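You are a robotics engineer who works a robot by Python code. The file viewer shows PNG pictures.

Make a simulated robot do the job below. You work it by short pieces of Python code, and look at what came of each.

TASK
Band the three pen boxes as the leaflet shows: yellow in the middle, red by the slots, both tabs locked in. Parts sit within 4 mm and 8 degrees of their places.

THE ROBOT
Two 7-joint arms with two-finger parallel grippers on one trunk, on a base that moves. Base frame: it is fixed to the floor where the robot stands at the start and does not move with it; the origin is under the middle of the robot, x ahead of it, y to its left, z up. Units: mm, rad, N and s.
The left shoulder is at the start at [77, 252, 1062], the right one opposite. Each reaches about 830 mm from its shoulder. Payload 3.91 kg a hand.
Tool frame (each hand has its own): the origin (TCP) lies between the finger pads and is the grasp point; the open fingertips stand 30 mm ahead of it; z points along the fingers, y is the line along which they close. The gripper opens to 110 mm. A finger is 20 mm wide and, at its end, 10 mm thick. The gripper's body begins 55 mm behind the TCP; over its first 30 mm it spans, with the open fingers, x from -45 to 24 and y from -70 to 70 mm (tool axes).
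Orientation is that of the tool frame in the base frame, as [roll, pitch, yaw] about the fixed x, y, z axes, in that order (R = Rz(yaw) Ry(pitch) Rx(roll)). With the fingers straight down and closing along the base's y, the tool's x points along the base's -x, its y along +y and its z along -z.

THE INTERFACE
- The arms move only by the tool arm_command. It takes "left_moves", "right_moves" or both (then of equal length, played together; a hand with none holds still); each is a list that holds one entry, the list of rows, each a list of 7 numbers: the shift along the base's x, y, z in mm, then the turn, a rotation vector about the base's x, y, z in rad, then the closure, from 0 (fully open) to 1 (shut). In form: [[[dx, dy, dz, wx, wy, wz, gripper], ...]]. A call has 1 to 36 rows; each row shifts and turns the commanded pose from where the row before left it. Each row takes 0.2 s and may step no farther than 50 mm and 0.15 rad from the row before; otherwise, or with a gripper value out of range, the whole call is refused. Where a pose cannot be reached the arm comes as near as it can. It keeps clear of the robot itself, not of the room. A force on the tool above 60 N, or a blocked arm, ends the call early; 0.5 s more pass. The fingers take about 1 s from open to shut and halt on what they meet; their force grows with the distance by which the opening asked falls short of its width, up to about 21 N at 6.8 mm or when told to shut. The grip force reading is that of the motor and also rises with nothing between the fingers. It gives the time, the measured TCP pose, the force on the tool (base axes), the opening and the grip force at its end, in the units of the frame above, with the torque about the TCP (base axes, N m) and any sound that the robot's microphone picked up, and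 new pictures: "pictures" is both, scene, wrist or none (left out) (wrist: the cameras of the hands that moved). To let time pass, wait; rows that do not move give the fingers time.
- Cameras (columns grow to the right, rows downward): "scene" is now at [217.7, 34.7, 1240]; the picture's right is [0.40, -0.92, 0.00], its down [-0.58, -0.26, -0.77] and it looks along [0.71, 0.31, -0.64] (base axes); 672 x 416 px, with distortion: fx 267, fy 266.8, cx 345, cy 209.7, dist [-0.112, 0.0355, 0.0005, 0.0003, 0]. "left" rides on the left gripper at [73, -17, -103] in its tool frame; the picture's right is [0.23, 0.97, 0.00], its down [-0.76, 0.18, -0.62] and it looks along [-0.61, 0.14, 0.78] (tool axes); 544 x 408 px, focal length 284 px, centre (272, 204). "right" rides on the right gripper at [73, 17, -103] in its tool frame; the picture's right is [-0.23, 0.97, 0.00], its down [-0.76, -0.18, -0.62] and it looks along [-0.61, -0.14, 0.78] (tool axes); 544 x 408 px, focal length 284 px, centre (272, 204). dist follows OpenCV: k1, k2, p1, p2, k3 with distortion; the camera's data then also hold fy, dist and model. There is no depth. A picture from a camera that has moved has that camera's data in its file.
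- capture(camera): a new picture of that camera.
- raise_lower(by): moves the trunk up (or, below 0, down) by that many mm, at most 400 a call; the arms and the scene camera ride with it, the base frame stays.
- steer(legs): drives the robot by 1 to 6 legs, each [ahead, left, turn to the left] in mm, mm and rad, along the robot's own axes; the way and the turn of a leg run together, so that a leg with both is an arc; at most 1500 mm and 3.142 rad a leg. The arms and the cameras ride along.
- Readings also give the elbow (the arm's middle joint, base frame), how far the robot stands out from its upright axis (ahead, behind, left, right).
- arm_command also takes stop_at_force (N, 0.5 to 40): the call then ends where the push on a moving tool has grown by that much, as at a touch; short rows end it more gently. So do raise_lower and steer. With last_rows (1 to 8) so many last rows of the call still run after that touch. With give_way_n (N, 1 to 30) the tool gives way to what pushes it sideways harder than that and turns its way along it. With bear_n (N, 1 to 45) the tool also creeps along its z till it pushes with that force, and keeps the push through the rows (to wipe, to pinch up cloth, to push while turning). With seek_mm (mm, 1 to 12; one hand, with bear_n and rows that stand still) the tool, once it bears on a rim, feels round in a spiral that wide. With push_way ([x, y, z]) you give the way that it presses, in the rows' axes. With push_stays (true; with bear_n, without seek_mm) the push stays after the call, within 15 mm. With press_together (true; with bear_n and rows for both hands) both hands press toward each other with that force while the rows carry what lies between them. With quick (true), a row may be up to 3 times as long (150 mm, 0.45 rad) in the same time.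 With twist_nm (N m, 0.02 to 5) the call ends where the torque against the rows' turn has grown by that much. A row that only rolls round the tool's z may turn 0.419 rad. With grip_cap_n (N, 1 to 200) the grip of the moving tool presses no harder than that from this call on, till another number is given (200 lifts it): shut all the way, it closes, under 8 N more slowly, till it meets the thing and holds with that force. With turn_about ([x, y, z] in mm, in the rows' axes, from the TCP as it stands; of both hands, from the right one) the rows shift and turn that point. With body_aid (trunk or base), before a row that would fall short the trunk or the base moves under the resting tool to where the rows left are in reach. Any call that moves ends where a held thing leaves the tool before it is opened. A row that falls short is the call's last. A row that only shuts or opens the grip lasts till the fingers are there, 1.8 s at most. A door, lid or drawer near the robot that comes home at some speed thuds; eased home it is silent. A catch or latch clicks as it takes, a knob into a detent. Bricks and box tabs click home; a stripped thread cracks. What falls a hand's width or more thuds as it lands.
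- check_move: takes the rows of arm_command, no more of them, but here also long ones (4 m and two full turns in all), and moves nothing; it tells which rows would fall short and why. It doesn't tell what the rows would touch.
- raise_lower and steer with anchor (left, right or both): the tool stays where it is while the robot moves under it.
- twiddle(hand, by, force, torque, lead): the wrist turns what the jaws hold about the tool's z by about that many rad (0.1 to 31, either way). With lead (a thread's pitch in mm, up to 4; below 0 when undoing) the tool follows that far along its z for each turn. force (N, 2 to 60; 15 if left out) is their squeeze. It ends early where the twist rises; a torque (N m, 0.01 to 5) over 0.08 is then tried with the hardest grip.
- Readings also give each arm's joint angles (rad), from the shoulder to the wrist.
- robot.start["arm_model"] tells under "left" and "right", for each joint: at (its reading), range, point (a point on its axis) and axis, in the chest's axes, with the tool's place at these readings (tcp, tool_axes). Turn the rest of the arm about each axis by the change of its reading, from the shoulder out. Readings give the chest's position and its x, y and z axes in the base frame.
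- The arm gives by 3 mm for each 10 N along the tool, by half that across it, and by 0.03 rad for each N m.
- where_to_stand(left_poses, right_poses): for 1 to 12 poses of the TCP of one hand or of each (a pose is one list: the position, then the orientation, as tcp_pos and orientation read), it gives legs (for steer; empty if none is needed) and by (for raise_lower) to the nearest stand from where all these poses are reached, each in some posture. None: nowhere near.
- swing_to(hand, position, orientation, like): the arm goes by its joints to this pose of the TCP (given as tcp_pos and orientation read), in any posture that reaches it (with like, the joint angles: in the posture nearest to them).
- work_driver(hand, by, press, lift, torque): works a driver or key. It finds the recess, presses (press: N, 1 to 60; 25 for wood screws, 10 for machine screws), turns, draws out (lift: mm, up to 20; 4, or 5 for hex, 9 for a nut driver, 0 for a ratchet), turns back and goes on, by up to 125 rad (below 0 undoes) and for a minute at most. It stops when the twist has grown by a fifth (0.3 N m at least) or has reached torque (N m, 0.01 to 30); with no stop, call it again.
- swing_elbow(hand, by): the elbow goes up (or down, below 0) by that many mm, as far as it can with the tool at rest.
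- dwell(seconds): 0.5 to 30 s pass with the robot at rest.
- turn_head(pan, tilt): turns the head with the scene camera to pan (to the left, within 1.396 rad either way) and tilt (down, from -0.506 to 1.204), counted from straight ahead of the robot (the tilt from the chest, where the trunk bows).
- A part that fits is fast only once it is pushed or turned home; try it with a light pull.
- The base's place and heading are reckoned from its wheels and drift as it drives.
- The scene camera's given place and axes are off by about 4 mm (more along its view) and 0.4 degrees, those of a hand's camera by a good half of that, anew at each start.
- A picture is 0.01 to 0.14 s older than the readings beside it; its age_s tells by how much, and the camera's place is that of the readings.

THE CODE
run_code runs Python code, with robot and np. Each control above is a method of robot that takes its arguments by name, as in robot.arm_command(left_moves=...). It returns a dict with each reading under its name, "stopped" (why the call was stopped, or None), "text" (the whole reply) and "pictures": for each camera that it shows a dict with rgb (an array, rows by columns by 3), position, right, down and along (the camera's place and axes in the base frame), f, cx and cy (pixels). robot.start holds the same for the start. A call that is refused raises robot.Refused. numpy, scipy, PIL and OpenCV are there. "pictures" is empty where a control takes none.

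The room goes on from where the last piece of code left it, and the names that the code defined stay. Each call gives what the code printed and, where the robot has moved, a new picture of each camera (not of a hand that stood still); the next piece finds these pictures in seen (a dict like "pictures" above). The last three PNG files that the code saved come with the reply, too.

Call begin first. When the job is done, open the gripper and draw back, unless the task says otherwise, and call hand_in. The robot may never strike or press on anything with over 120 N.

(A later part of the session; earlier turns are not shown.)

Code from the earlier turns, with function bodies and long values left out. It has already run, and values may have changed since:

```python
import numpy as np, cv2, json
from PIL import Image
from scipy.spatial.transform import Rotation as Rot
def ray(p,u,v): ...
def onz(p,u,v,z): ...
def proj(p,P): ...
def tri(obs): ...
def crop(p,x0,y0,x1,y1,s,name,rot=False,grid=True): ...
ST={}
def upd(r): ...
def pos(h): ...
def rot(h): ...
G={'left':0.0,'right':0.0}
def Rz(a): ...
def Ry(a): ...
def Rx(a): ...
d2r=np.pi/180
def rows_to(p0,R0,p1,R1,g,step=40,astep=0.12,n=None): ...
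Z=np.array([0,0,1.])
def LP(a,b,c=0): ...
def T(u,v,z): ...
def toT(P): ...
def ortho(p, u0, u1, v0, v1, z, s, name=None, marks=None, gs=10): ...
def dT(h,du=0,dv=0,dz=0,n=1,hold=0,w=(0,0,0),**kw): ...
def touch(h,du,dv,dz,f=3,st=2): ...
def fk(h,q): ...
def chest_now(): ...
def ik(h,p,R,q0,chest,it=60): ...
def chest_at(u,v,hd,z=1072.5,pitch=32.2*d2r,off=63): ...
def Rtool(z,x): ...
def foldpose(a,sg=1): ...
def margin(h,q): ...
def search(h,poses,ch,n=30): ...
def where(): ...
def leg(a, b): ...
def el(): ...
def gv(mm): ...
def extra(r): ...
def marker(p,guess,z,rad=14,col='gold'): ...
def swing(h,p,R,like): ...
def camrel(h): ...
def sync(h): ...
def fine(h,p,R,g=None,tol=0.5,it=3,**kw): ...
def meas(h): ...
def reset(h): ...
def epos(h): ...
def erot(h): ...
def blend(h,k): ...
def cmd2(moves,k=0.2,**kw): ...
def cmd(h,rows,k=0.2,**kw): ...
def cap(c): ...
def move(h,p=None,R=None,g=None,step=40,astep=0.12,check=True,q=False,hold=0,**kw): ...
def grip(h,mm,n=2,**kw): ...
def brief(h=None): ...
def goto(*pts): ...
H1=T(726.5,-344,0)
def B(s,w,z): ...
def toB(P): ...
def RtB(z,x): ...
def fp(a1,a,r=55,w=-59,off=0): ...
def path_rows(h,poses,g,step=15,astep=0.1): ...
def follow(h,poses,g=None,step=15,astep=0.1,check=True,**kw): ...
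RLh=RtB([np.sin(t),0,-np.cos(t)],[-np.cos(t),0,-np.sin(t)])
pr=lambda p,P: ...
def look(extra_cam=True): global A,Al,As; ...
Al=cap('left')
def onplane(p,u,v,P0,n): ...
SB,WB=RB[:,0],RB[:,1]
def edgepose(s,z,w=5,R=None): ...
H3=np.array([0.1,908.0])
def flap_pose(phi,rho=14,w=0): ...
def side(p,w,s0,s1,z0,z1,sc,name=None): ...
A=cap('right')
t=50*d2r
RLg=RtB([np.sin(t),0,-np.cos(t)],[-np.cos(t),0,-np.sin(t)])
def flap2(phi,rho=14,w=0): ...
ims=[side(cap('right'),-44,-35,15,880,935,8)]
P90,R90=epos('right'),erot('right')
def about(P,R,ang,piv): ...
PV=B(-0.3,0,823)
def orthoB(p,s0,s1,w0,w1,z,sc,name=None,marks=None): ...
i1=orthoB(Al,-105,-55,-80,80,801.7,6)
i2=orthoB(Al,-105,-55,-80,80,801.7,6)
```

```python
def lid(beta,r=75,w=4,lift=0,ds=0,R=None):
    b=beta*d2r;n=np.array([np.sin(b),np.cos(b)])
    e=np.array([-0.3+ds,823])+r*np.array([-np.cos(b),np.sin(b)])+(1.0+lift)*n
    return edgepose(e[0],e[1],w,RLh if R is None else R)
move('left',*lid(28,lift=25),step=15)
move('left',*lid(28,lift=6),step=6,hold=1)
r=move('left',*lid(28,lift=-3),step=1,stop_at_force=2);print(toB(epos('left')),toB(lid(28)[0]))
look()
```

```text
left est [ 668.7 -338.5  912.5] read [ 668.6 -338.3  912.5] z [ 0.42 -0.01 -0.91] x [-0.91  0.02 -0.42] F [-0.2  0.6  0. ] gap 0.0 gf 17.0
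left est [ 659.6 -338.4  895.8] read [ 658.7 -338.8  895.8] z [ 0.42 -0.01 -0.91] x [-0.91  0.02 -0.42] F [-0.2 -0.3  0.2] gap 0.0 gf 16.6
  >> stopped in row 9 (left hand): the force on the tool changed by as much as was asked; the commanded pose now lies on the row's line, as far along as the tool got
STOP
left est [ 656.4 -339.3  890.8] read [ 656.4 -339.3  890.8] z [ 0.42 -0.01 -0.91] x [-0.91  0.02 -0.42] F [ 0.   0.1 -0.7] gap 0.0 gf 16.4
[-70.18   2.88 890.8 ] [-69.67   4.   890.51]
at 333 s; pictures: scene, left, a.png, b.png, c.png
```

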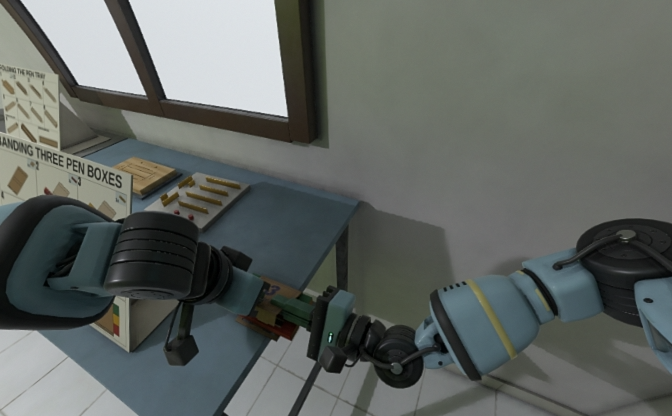

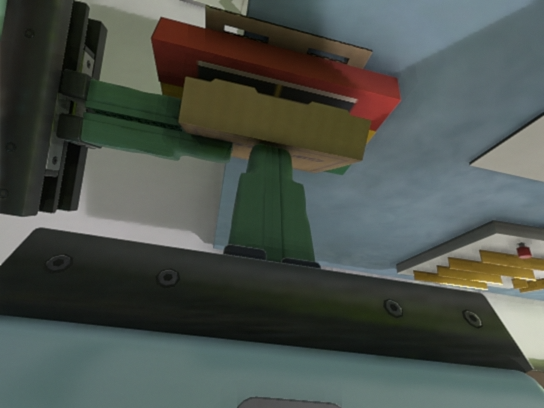

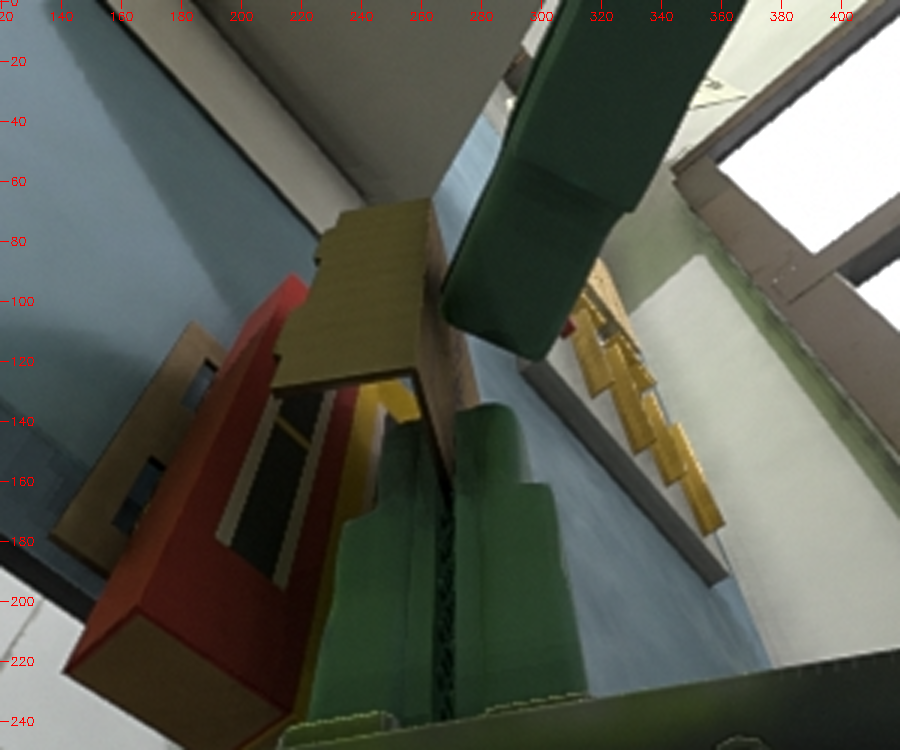

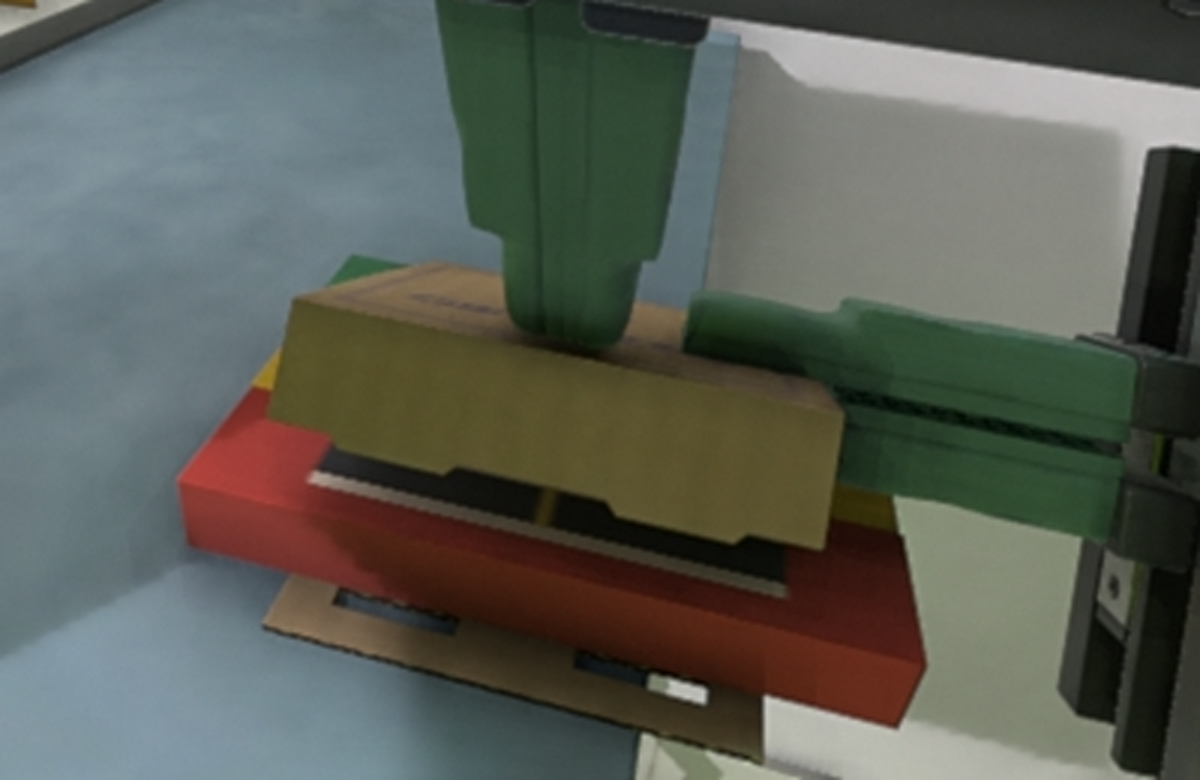

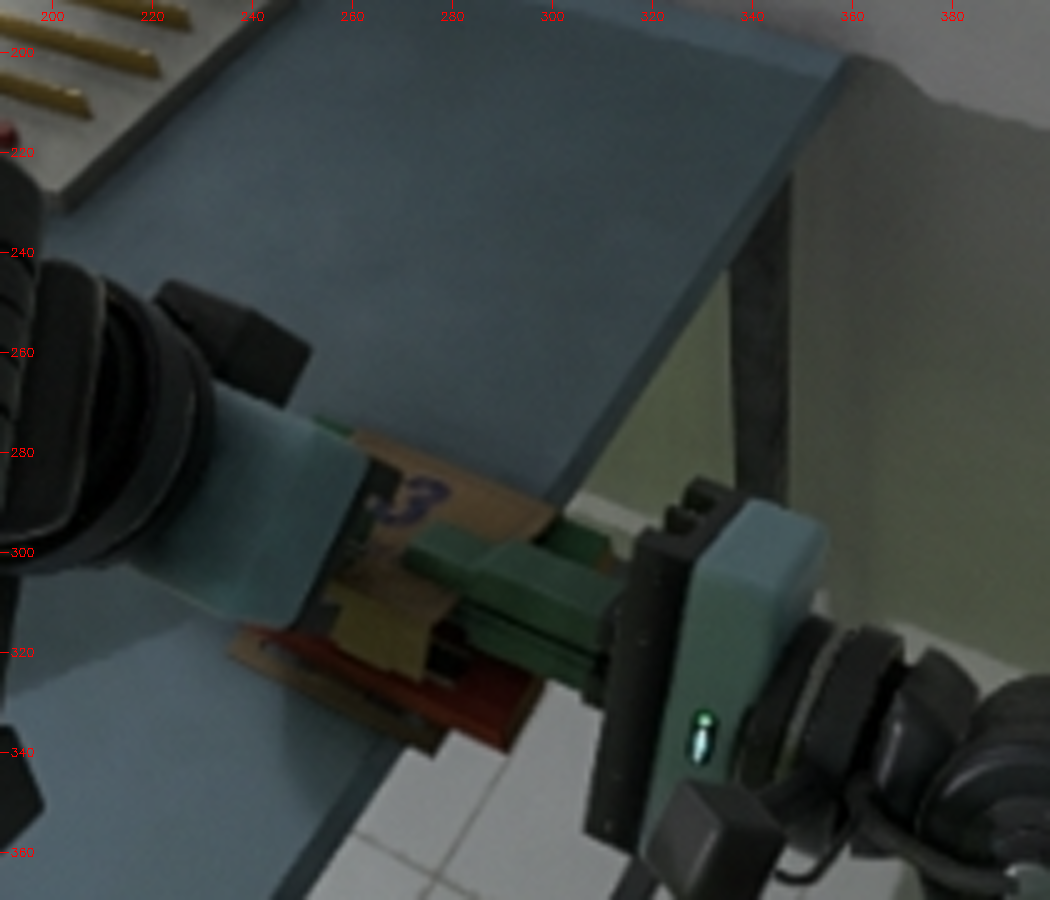

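```python
nb=SB*np.sin(28*d2r)+Z*np.cos(28*d2r)
G['right']=gv(11)
cmd('right',[list(map(float,list(nb*0.75)+[0,0,0,G['right']]))]*2+[[0,0,0,0,0,0,G['right']]]*3,k=0);brief()
look()
```

```text
left est [ 656.4 -339.3  890.8] read [ 656.5 -339.4  890.9] z [ 0.42 -0.01 -0.91] x [-0.91  0.02 -0.42] F [ 0.4 -0.1  0.4] gap 0.0 gf 16.2
right est [ 677.5 -390.1  850.5] read [ 676.7 -390.2  850.4] z [ 0.03  1.   -0.  ] x [-0.88  0.03  0.47] F [ 0.4 -1.3  0.7] gap 11.1 gf 0.1
at 334 s; pictures: scene, right, a.png, b.png, c.png
```

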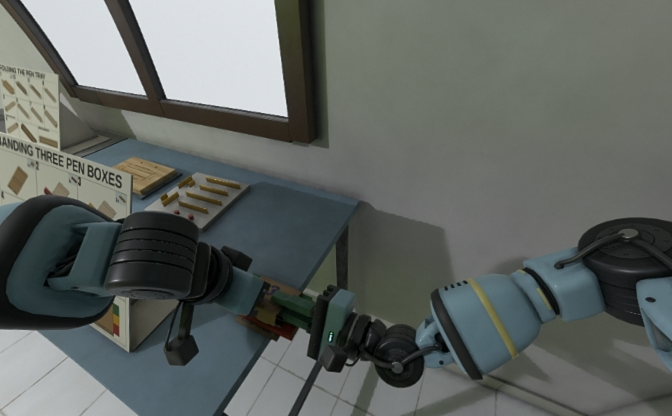

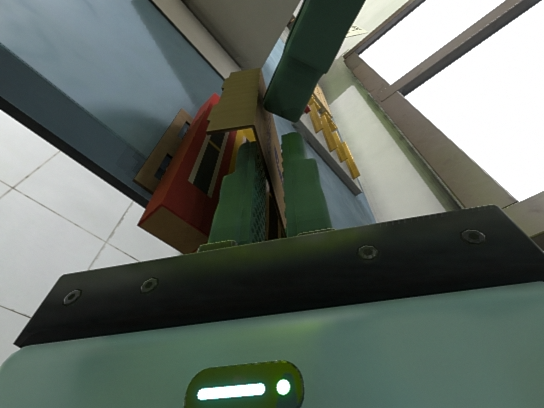

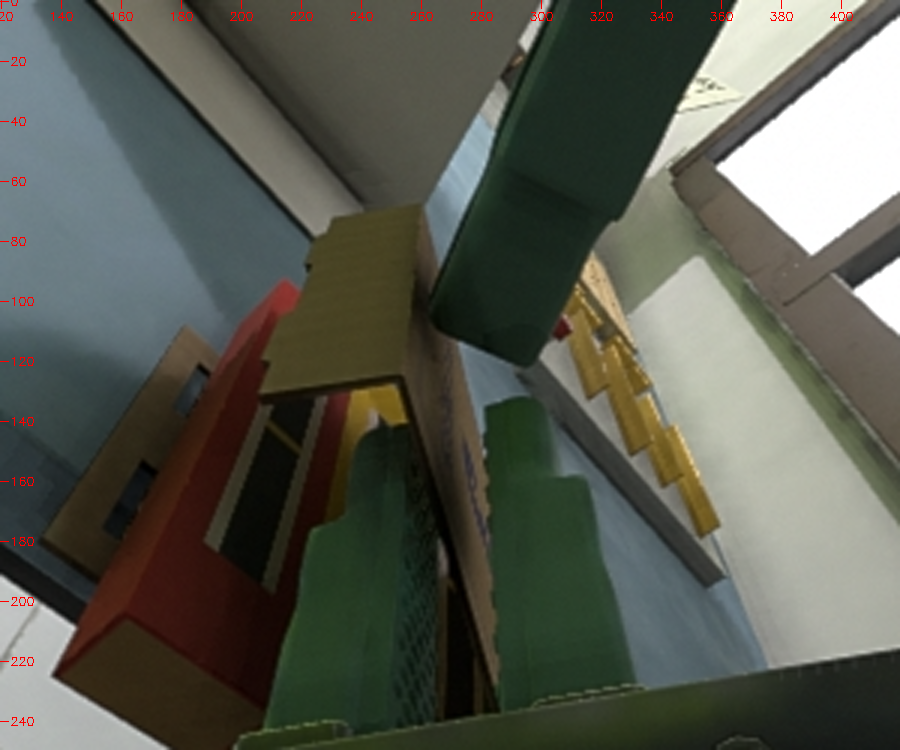

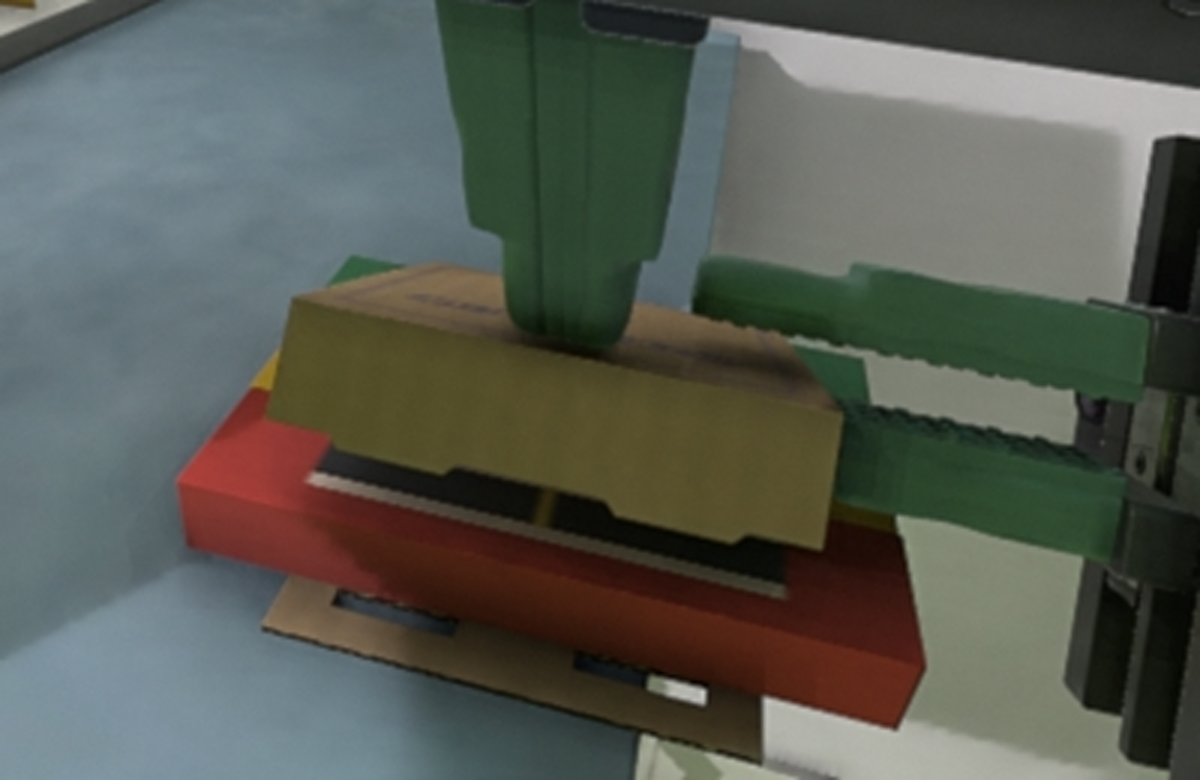

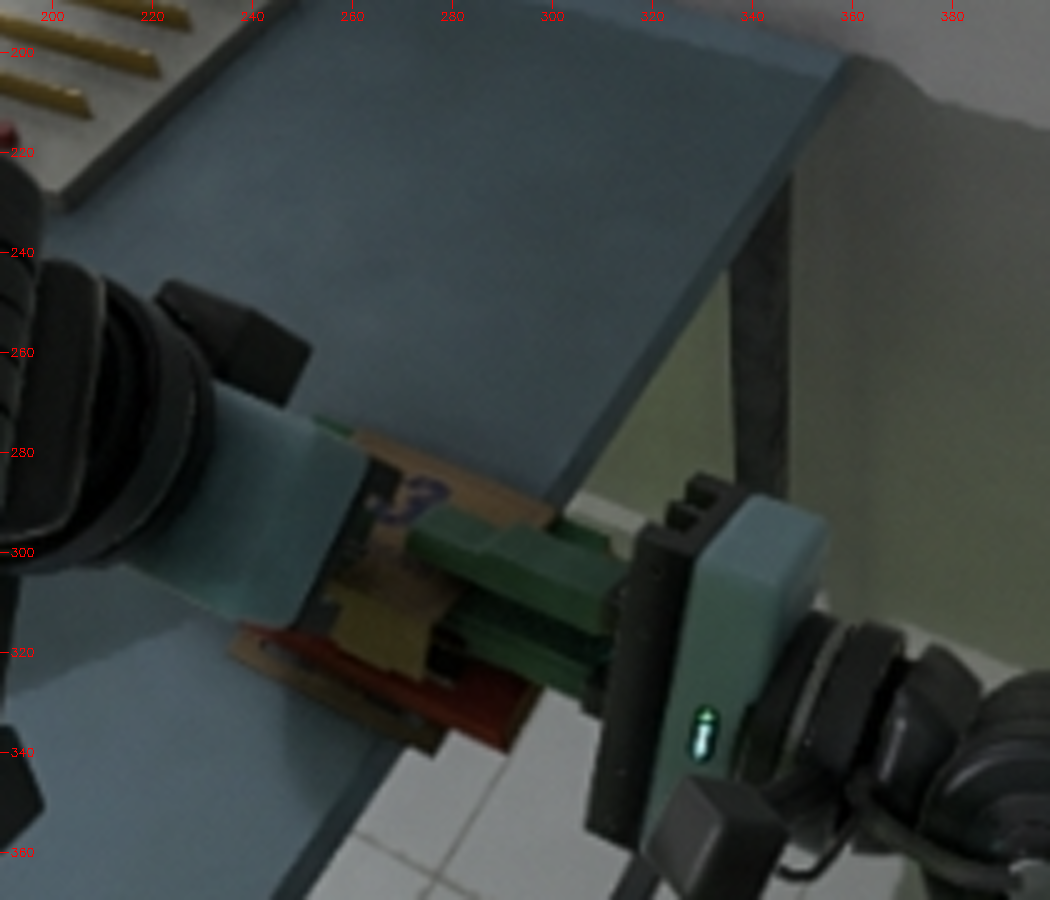

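```python
move('right',epos('right')-WB*70,step=8,k=0)
RS=RtB([0,1,0],[0,0,1])
move('right',B(-42,-115,825),RS,g=0,step=15,astep=0.1,hold=2);el()
look();side(A,-43,-110,20,790,880,8,'c.png')
```

```text
right est [ 675.7 -460.1  850.5] read [ 675.4 -458.9  849.2] z [ 0.03  1.   -0.  ] x [-0.88  0.03  0.47] F [-0.4  0.2  0.4] gap 11.1 gf 0.1
right est [ 681.3 -457.7  824.9] read [ 680.3 -457.   824.4] z [ 0.02  1.   -0.  ] x [-0.  0.  1.] F [-0.5 -0.1 -0.3] gap 109.6 gf 0.1
elbows L [ 410.82  -77.37 1056.3 ] R [ 763.45 -914.2   958.3 ]
at 339 s; pictures: scene, right, a.png, b.png, c.png
```

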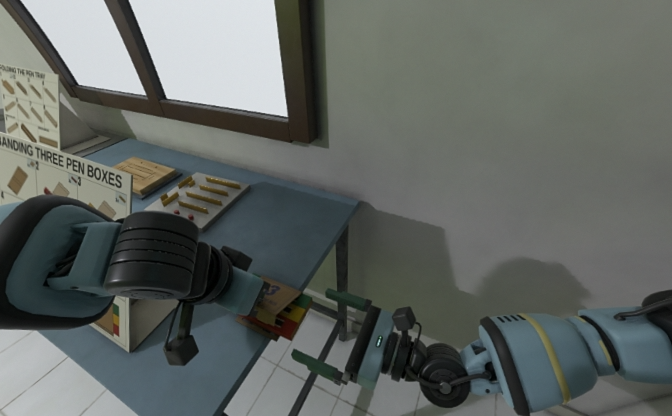

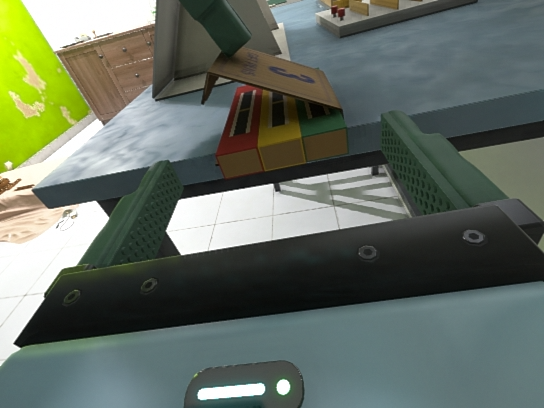

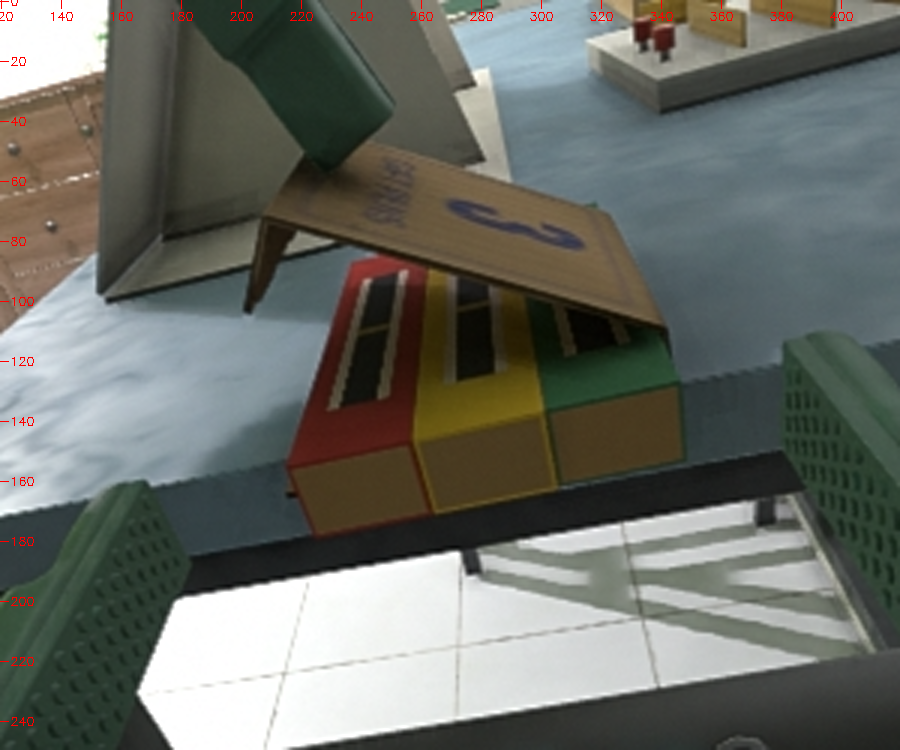

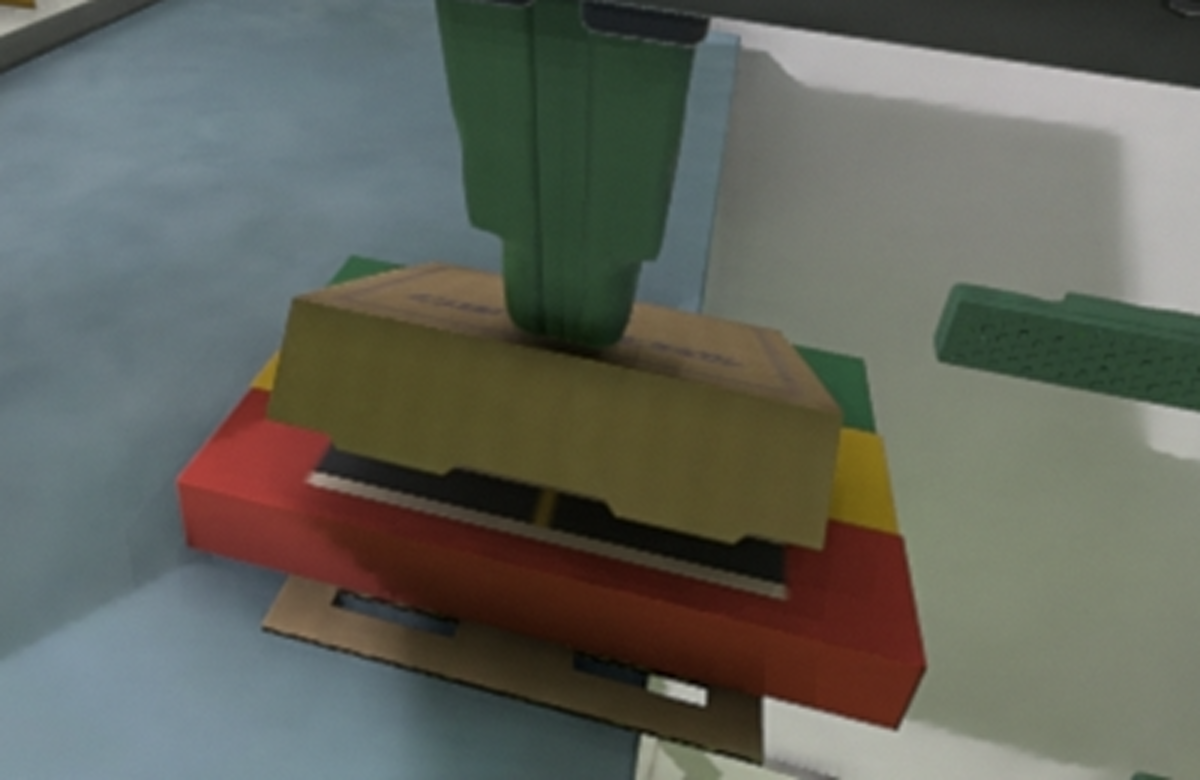

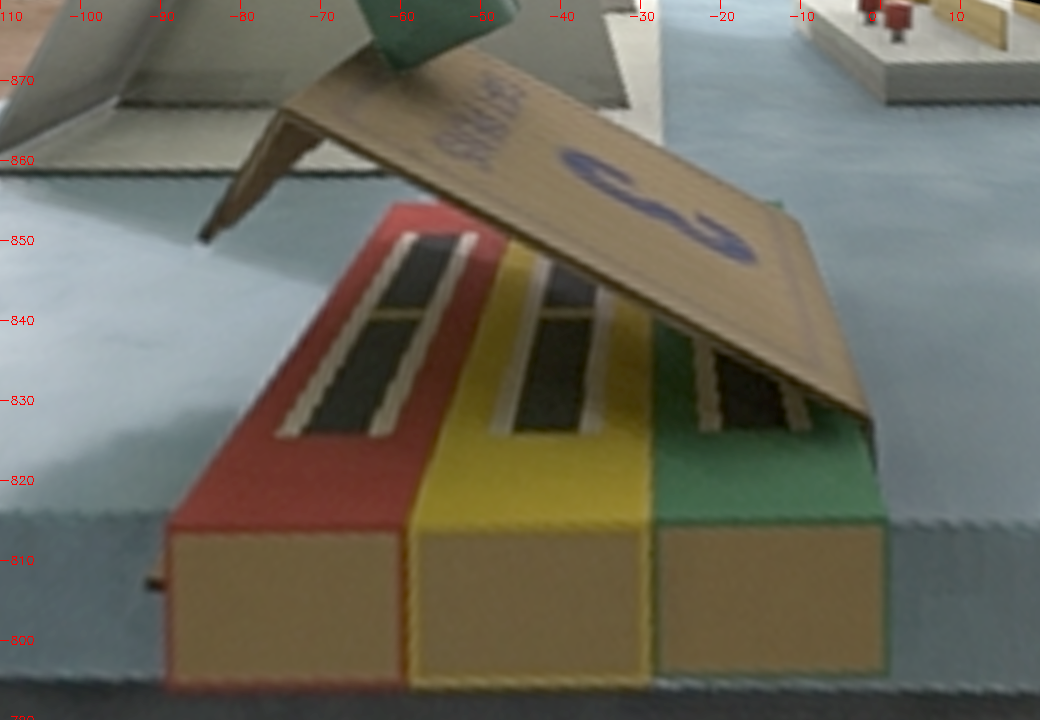

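```python
move('right',B(-112,-108,812),RS,step=15,hold=1)
PL0=epos('left')-lid(28)[0];print(PL0)
def lidp(beta,**k):
    P,R=lid(beta,**k);return P+PL0,R
follow('left',[lidp(b) for b in (25,22,19,16,13,10,8,6,4)],step=3,stop_at_force=4,k=0)
def look2():
    global A,Al
    A=cap('right');Al=cap('left')
    crop(A,220,60,440,220,5,'a.png');crop(Al,130,0,430,170,4,'b.png',rot=True);side(A,-43,-105,-55,795,840,16,'c.png')
look2()
```

```text
right est [ 612.3 -449.1  812.1] read [ 613.  -449.1  812.2] z [ 0.02  1.   -0.01] x [0.   0.01 1.  ] F [ 0.4 -0.8  0.2] gap 109.6 gf 0.1
[-0.25 -1.21  0.29]
left est [ 647.4 -339.1  860.9] read [ 646.9 -338.6  861.6] z [ 0.42 -0.01 -0.91] x [-0.91  0.02 -0.42] F [-0.4 -0.4  0.3] gap 0.0 gf 16.9
at 344 s; pictures: scene, right, left, a.png, b.png, c.png
```

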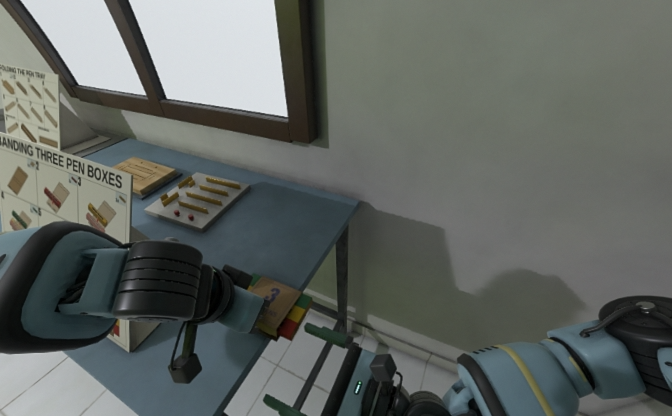

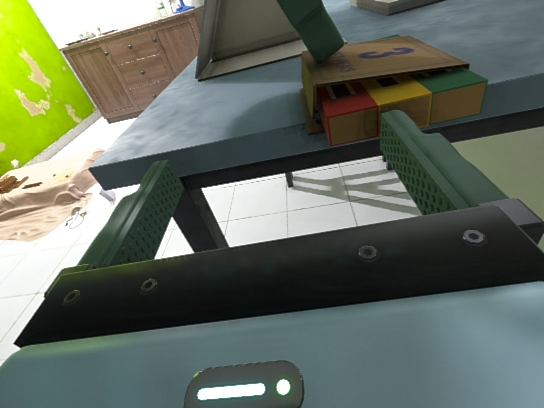

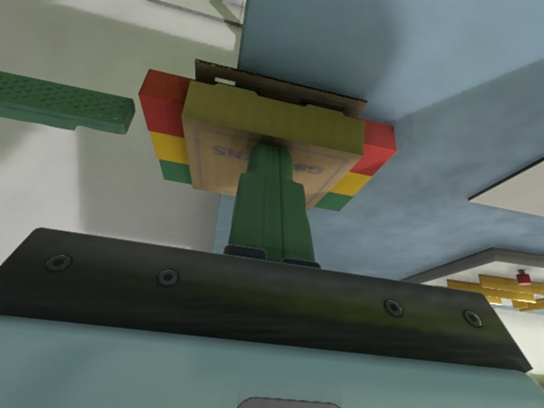

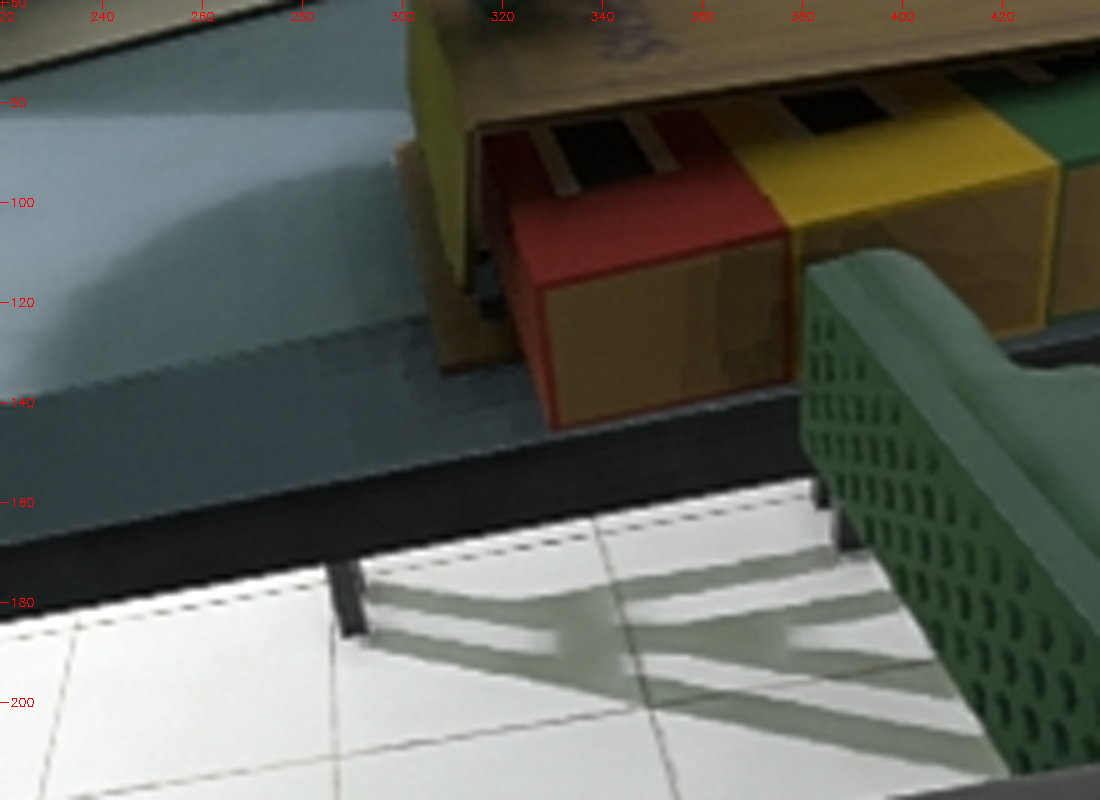

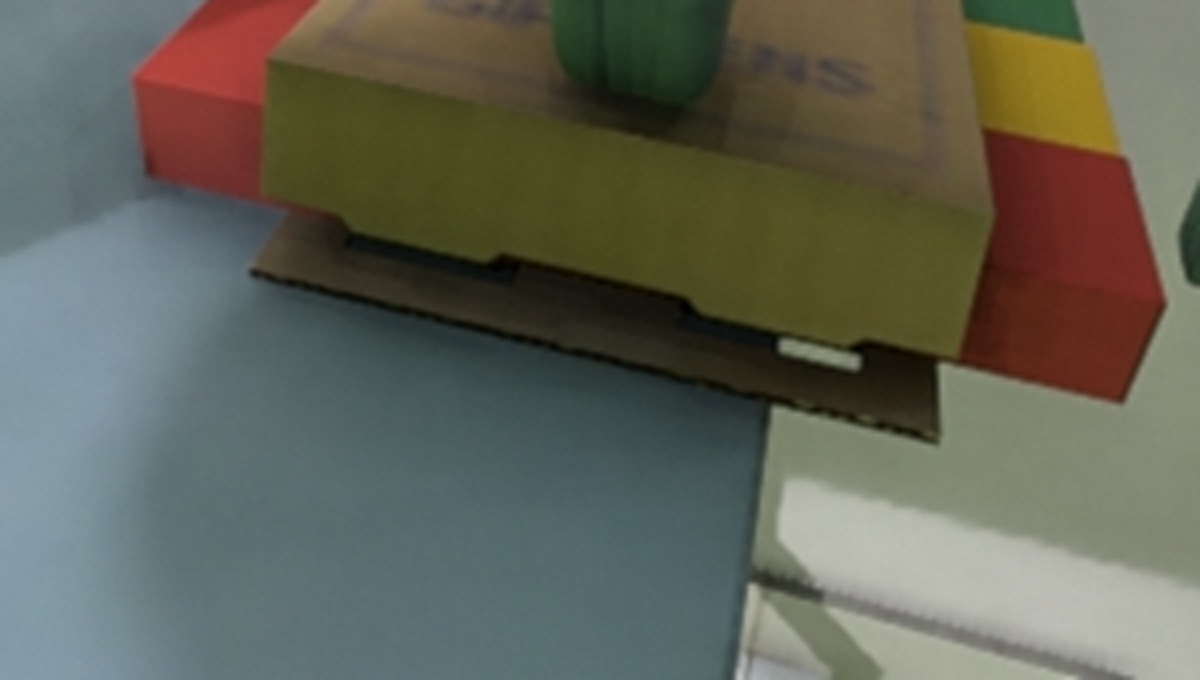

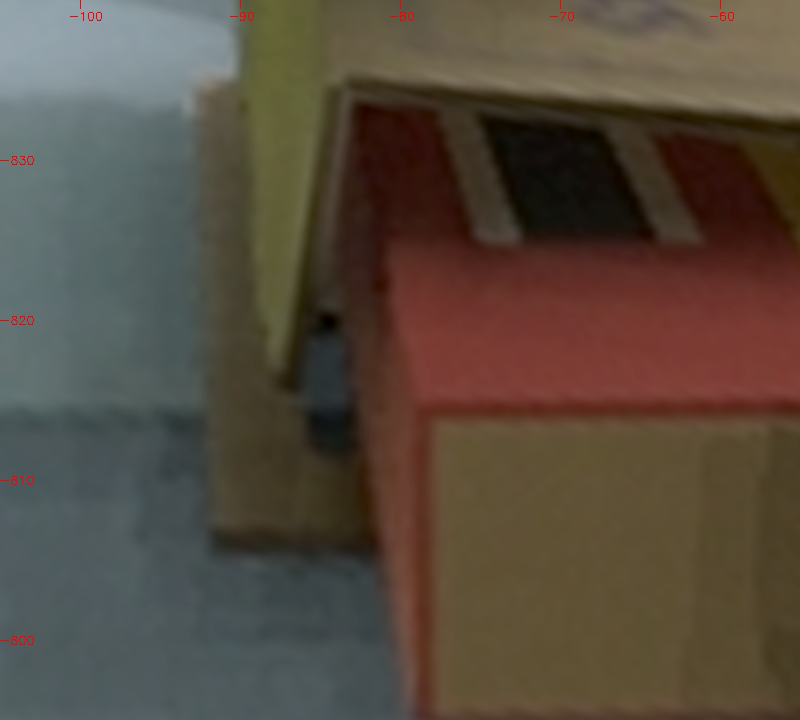

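```python
def dB(h,ds=0,dw=0,dz=0,n=1,hold=1,**kw):
    d=(SB*ds+WB*dw+Z*dz)/n
    r=cmd(h,[list(map(float,list(d)+[0,0,0,G[h]]))]*n+[[0,0,0,0,0,0,G[h]]]*hold,**kw);brief(h);return r
dB('left',ds=2.5,dz=-4.5,n=5,k=0)
look2()
```

```text
left est [ 649.9 -339.2  856.4] read [ 650.8 -337.5  855. ] z [ 0.42 -0.01 -0.91] x [-0.91  0.02 -0.42] F [0.3 0.2 0.9] gap 0.0 gf 15.7
at 345 s; pictures: scene, left, a.png, b.png, c.png
```

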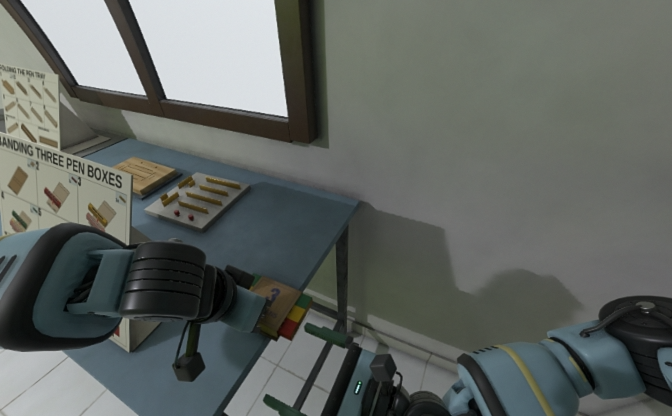

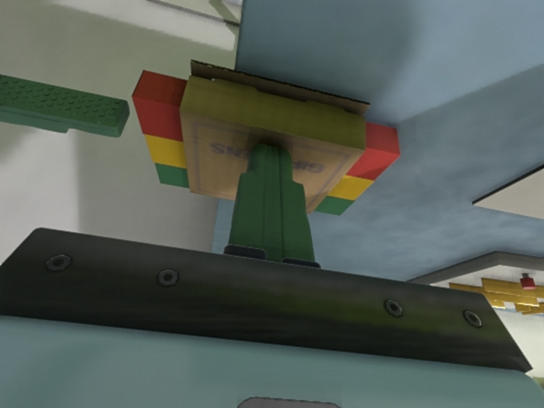

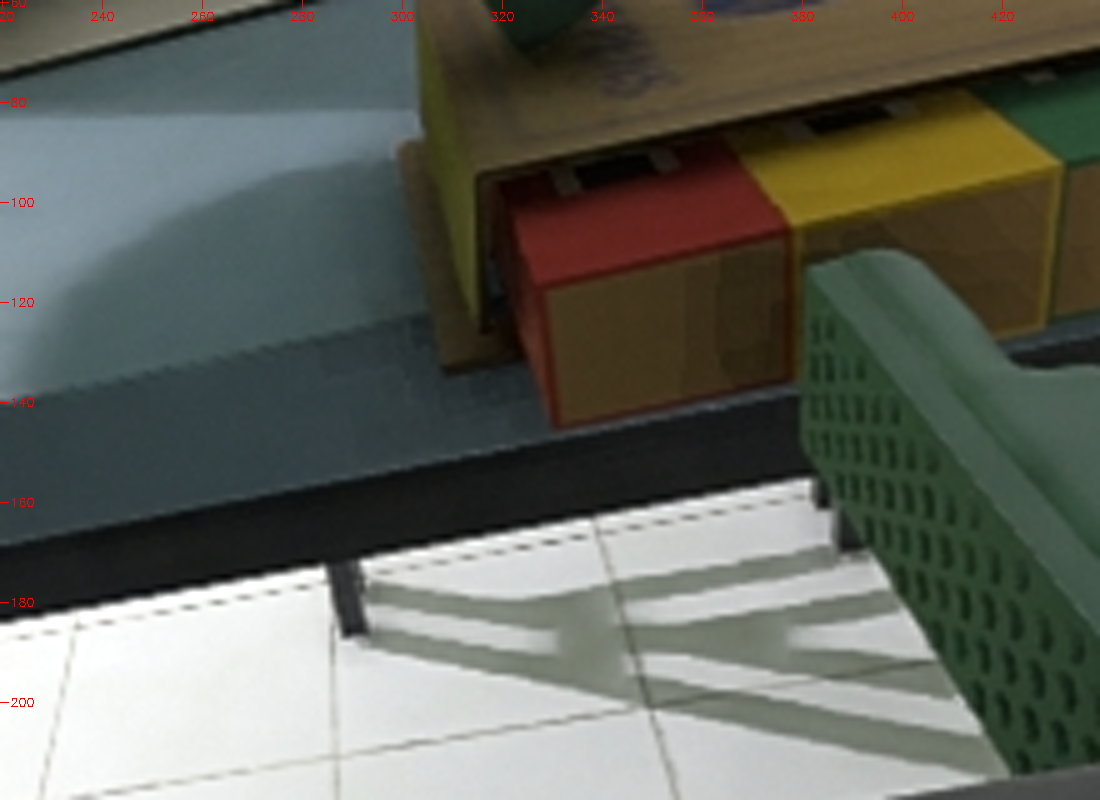

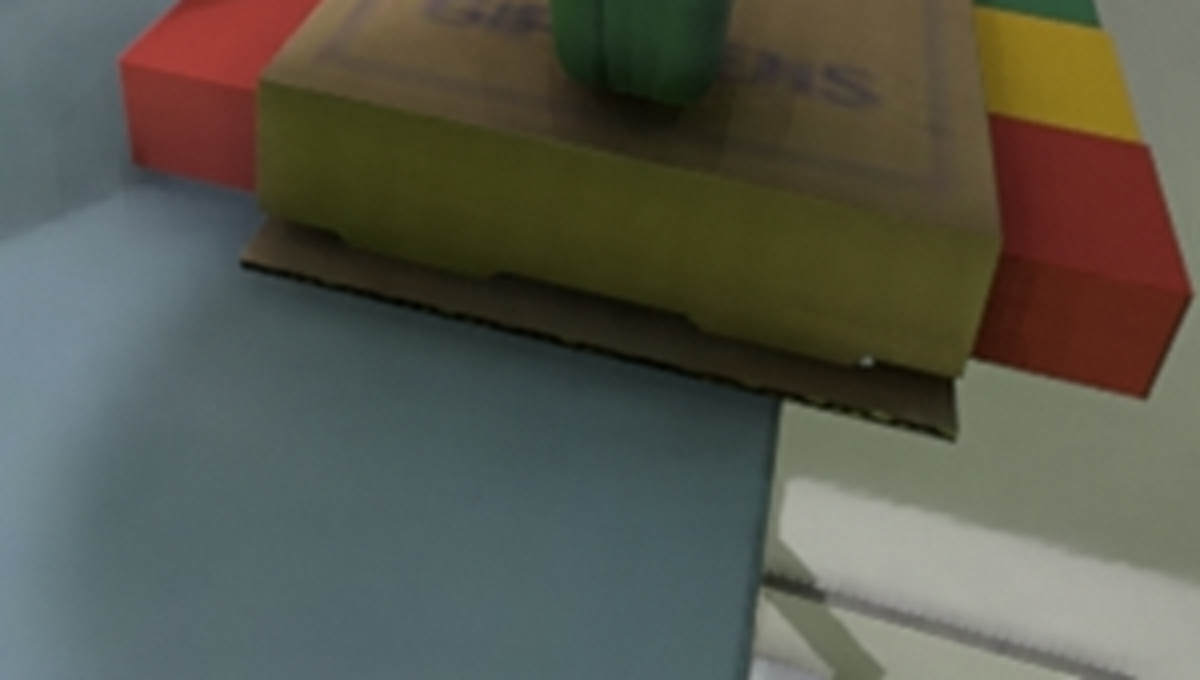

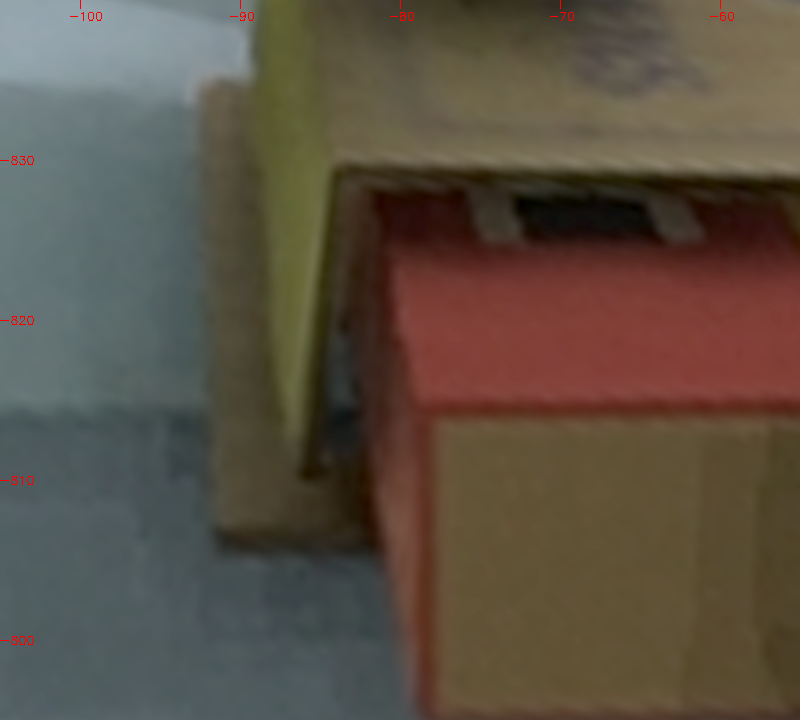

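```python
move('right',B(-41.6,-108,815),RS,step=15,hold=1)
move('right',B(-41.6,-52,815),RS,step=5,hold=1,stop_at_force=3)
grip('right',96);grip('right',92);brief()
def look3():
    global A,Al
    A=cap('right');Al=cap('left')
    crop(A,130,40,430,240,4,'a.png');crop(Al,130,0,430,170,4,'b.png',rot=True)
look3()
```

```text
right est [ 681.7 -450.6  814.9] read [ 680.9 -450.   814.7] z [ 0.02  1.   -0.  ] x [0. 0. 1.] F [-0.5  0.1  0.3] gap 109.6 gf 0.0
right est [ 683.4 -395.4  814.8] read [ 683.1 -396.2  814.6] z [ 0.02  1.   -0.  ] x [0. 0. 1.] F [ 0.2 -0.4 -0.2] gap 109.6 gf 0.2
left est [ 649.9 -339.2  856.4] read [ 650.7 -337.5  855.1] z [ 0.42 -0.01 -0.91] x [-0.91  0.02 -0.42] F [-0.1  0.7  0. ] gap 0.0 gf 16.7
right est [ 683.4 -395.4  814.8] read [ 683.  -396.3  814.7] z [ 0.03  1.   -0.01] x [0.   0.01 1.  ] F [ 0.5 -0.1 -0.2] gap 91.6 gf 0.1
at 351 s; pictures: scene, right, a.png, b.png
```

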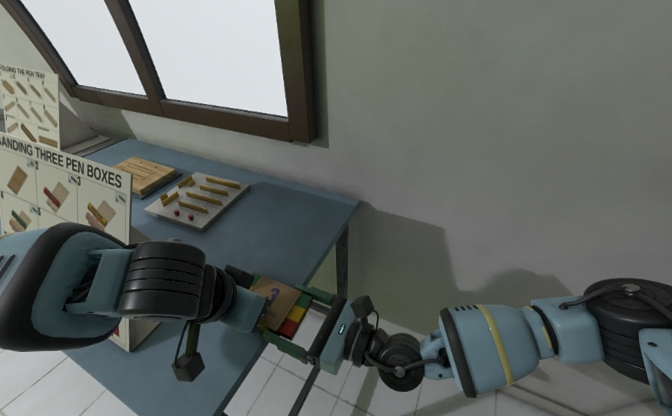

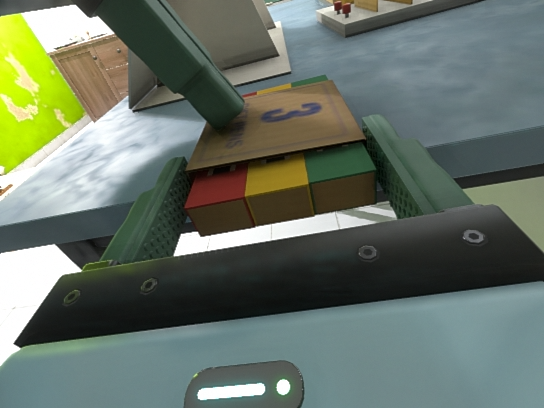

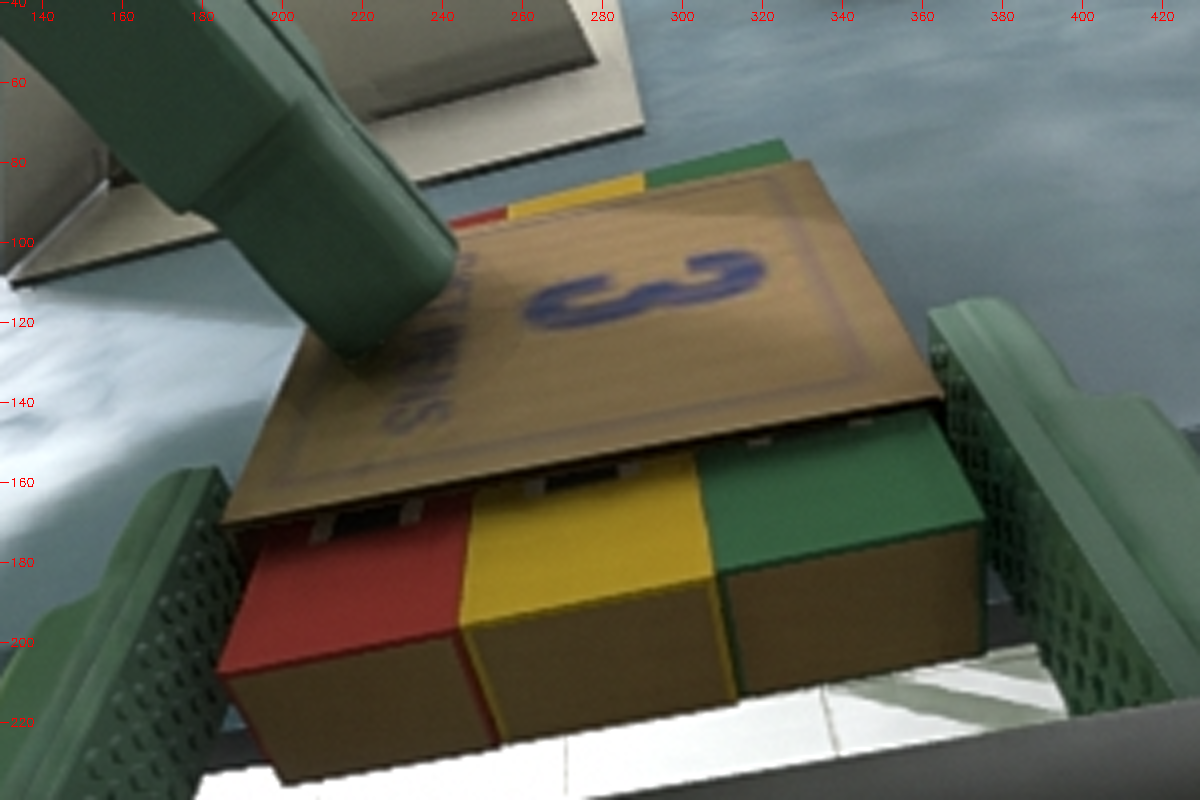

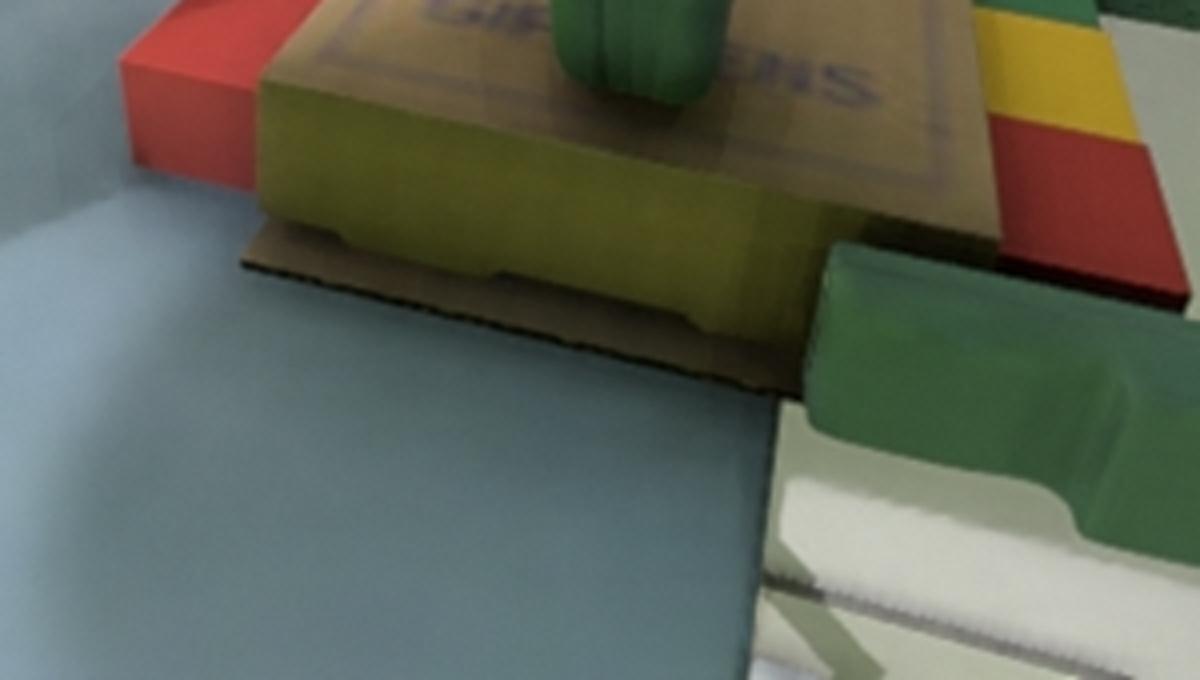

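```python
def fr(p):
    c=cv2.resize(np.ascontiguousarray(p['rgb'][55:150,200:400]),None,fx=6,fy=6,interpolation=cv2.INTER_CUBIC)[::-1,::-1]
    return (255*(c/255.)**0.6).astype(np.uint8)[:, :]
ims=[fr(Al)]
grip('right',88.8,3);brief('right');ims.append(fr(cap('left')))
grip('right',85.6,3);brief('right');ims.append(fr(cap('left')))
look3()
Image.fromarray(np.vstack([i[150:520] for i in ims])).save('c.png')
```

```text
right est [ 683.4 -395.4  814.8] read [ 683.1 -396.3  814.6] z [ 0.02  1.   -0.  ] x [-0.  0.  1.] F [ 0.3  0.  -0.9] gap 88.8 gf 0.3
right est [ 683.4 -395.4  814.8] read [ 683.1 -396.3  814.5] z [0.03 1.   0.  ] x [ 0. -0.  1.] F [-1.2 -0.4  0.5] gap 85.9 gf 2.5
at 353 s; pictures: scene, right, a.png, b.png, c.png
```

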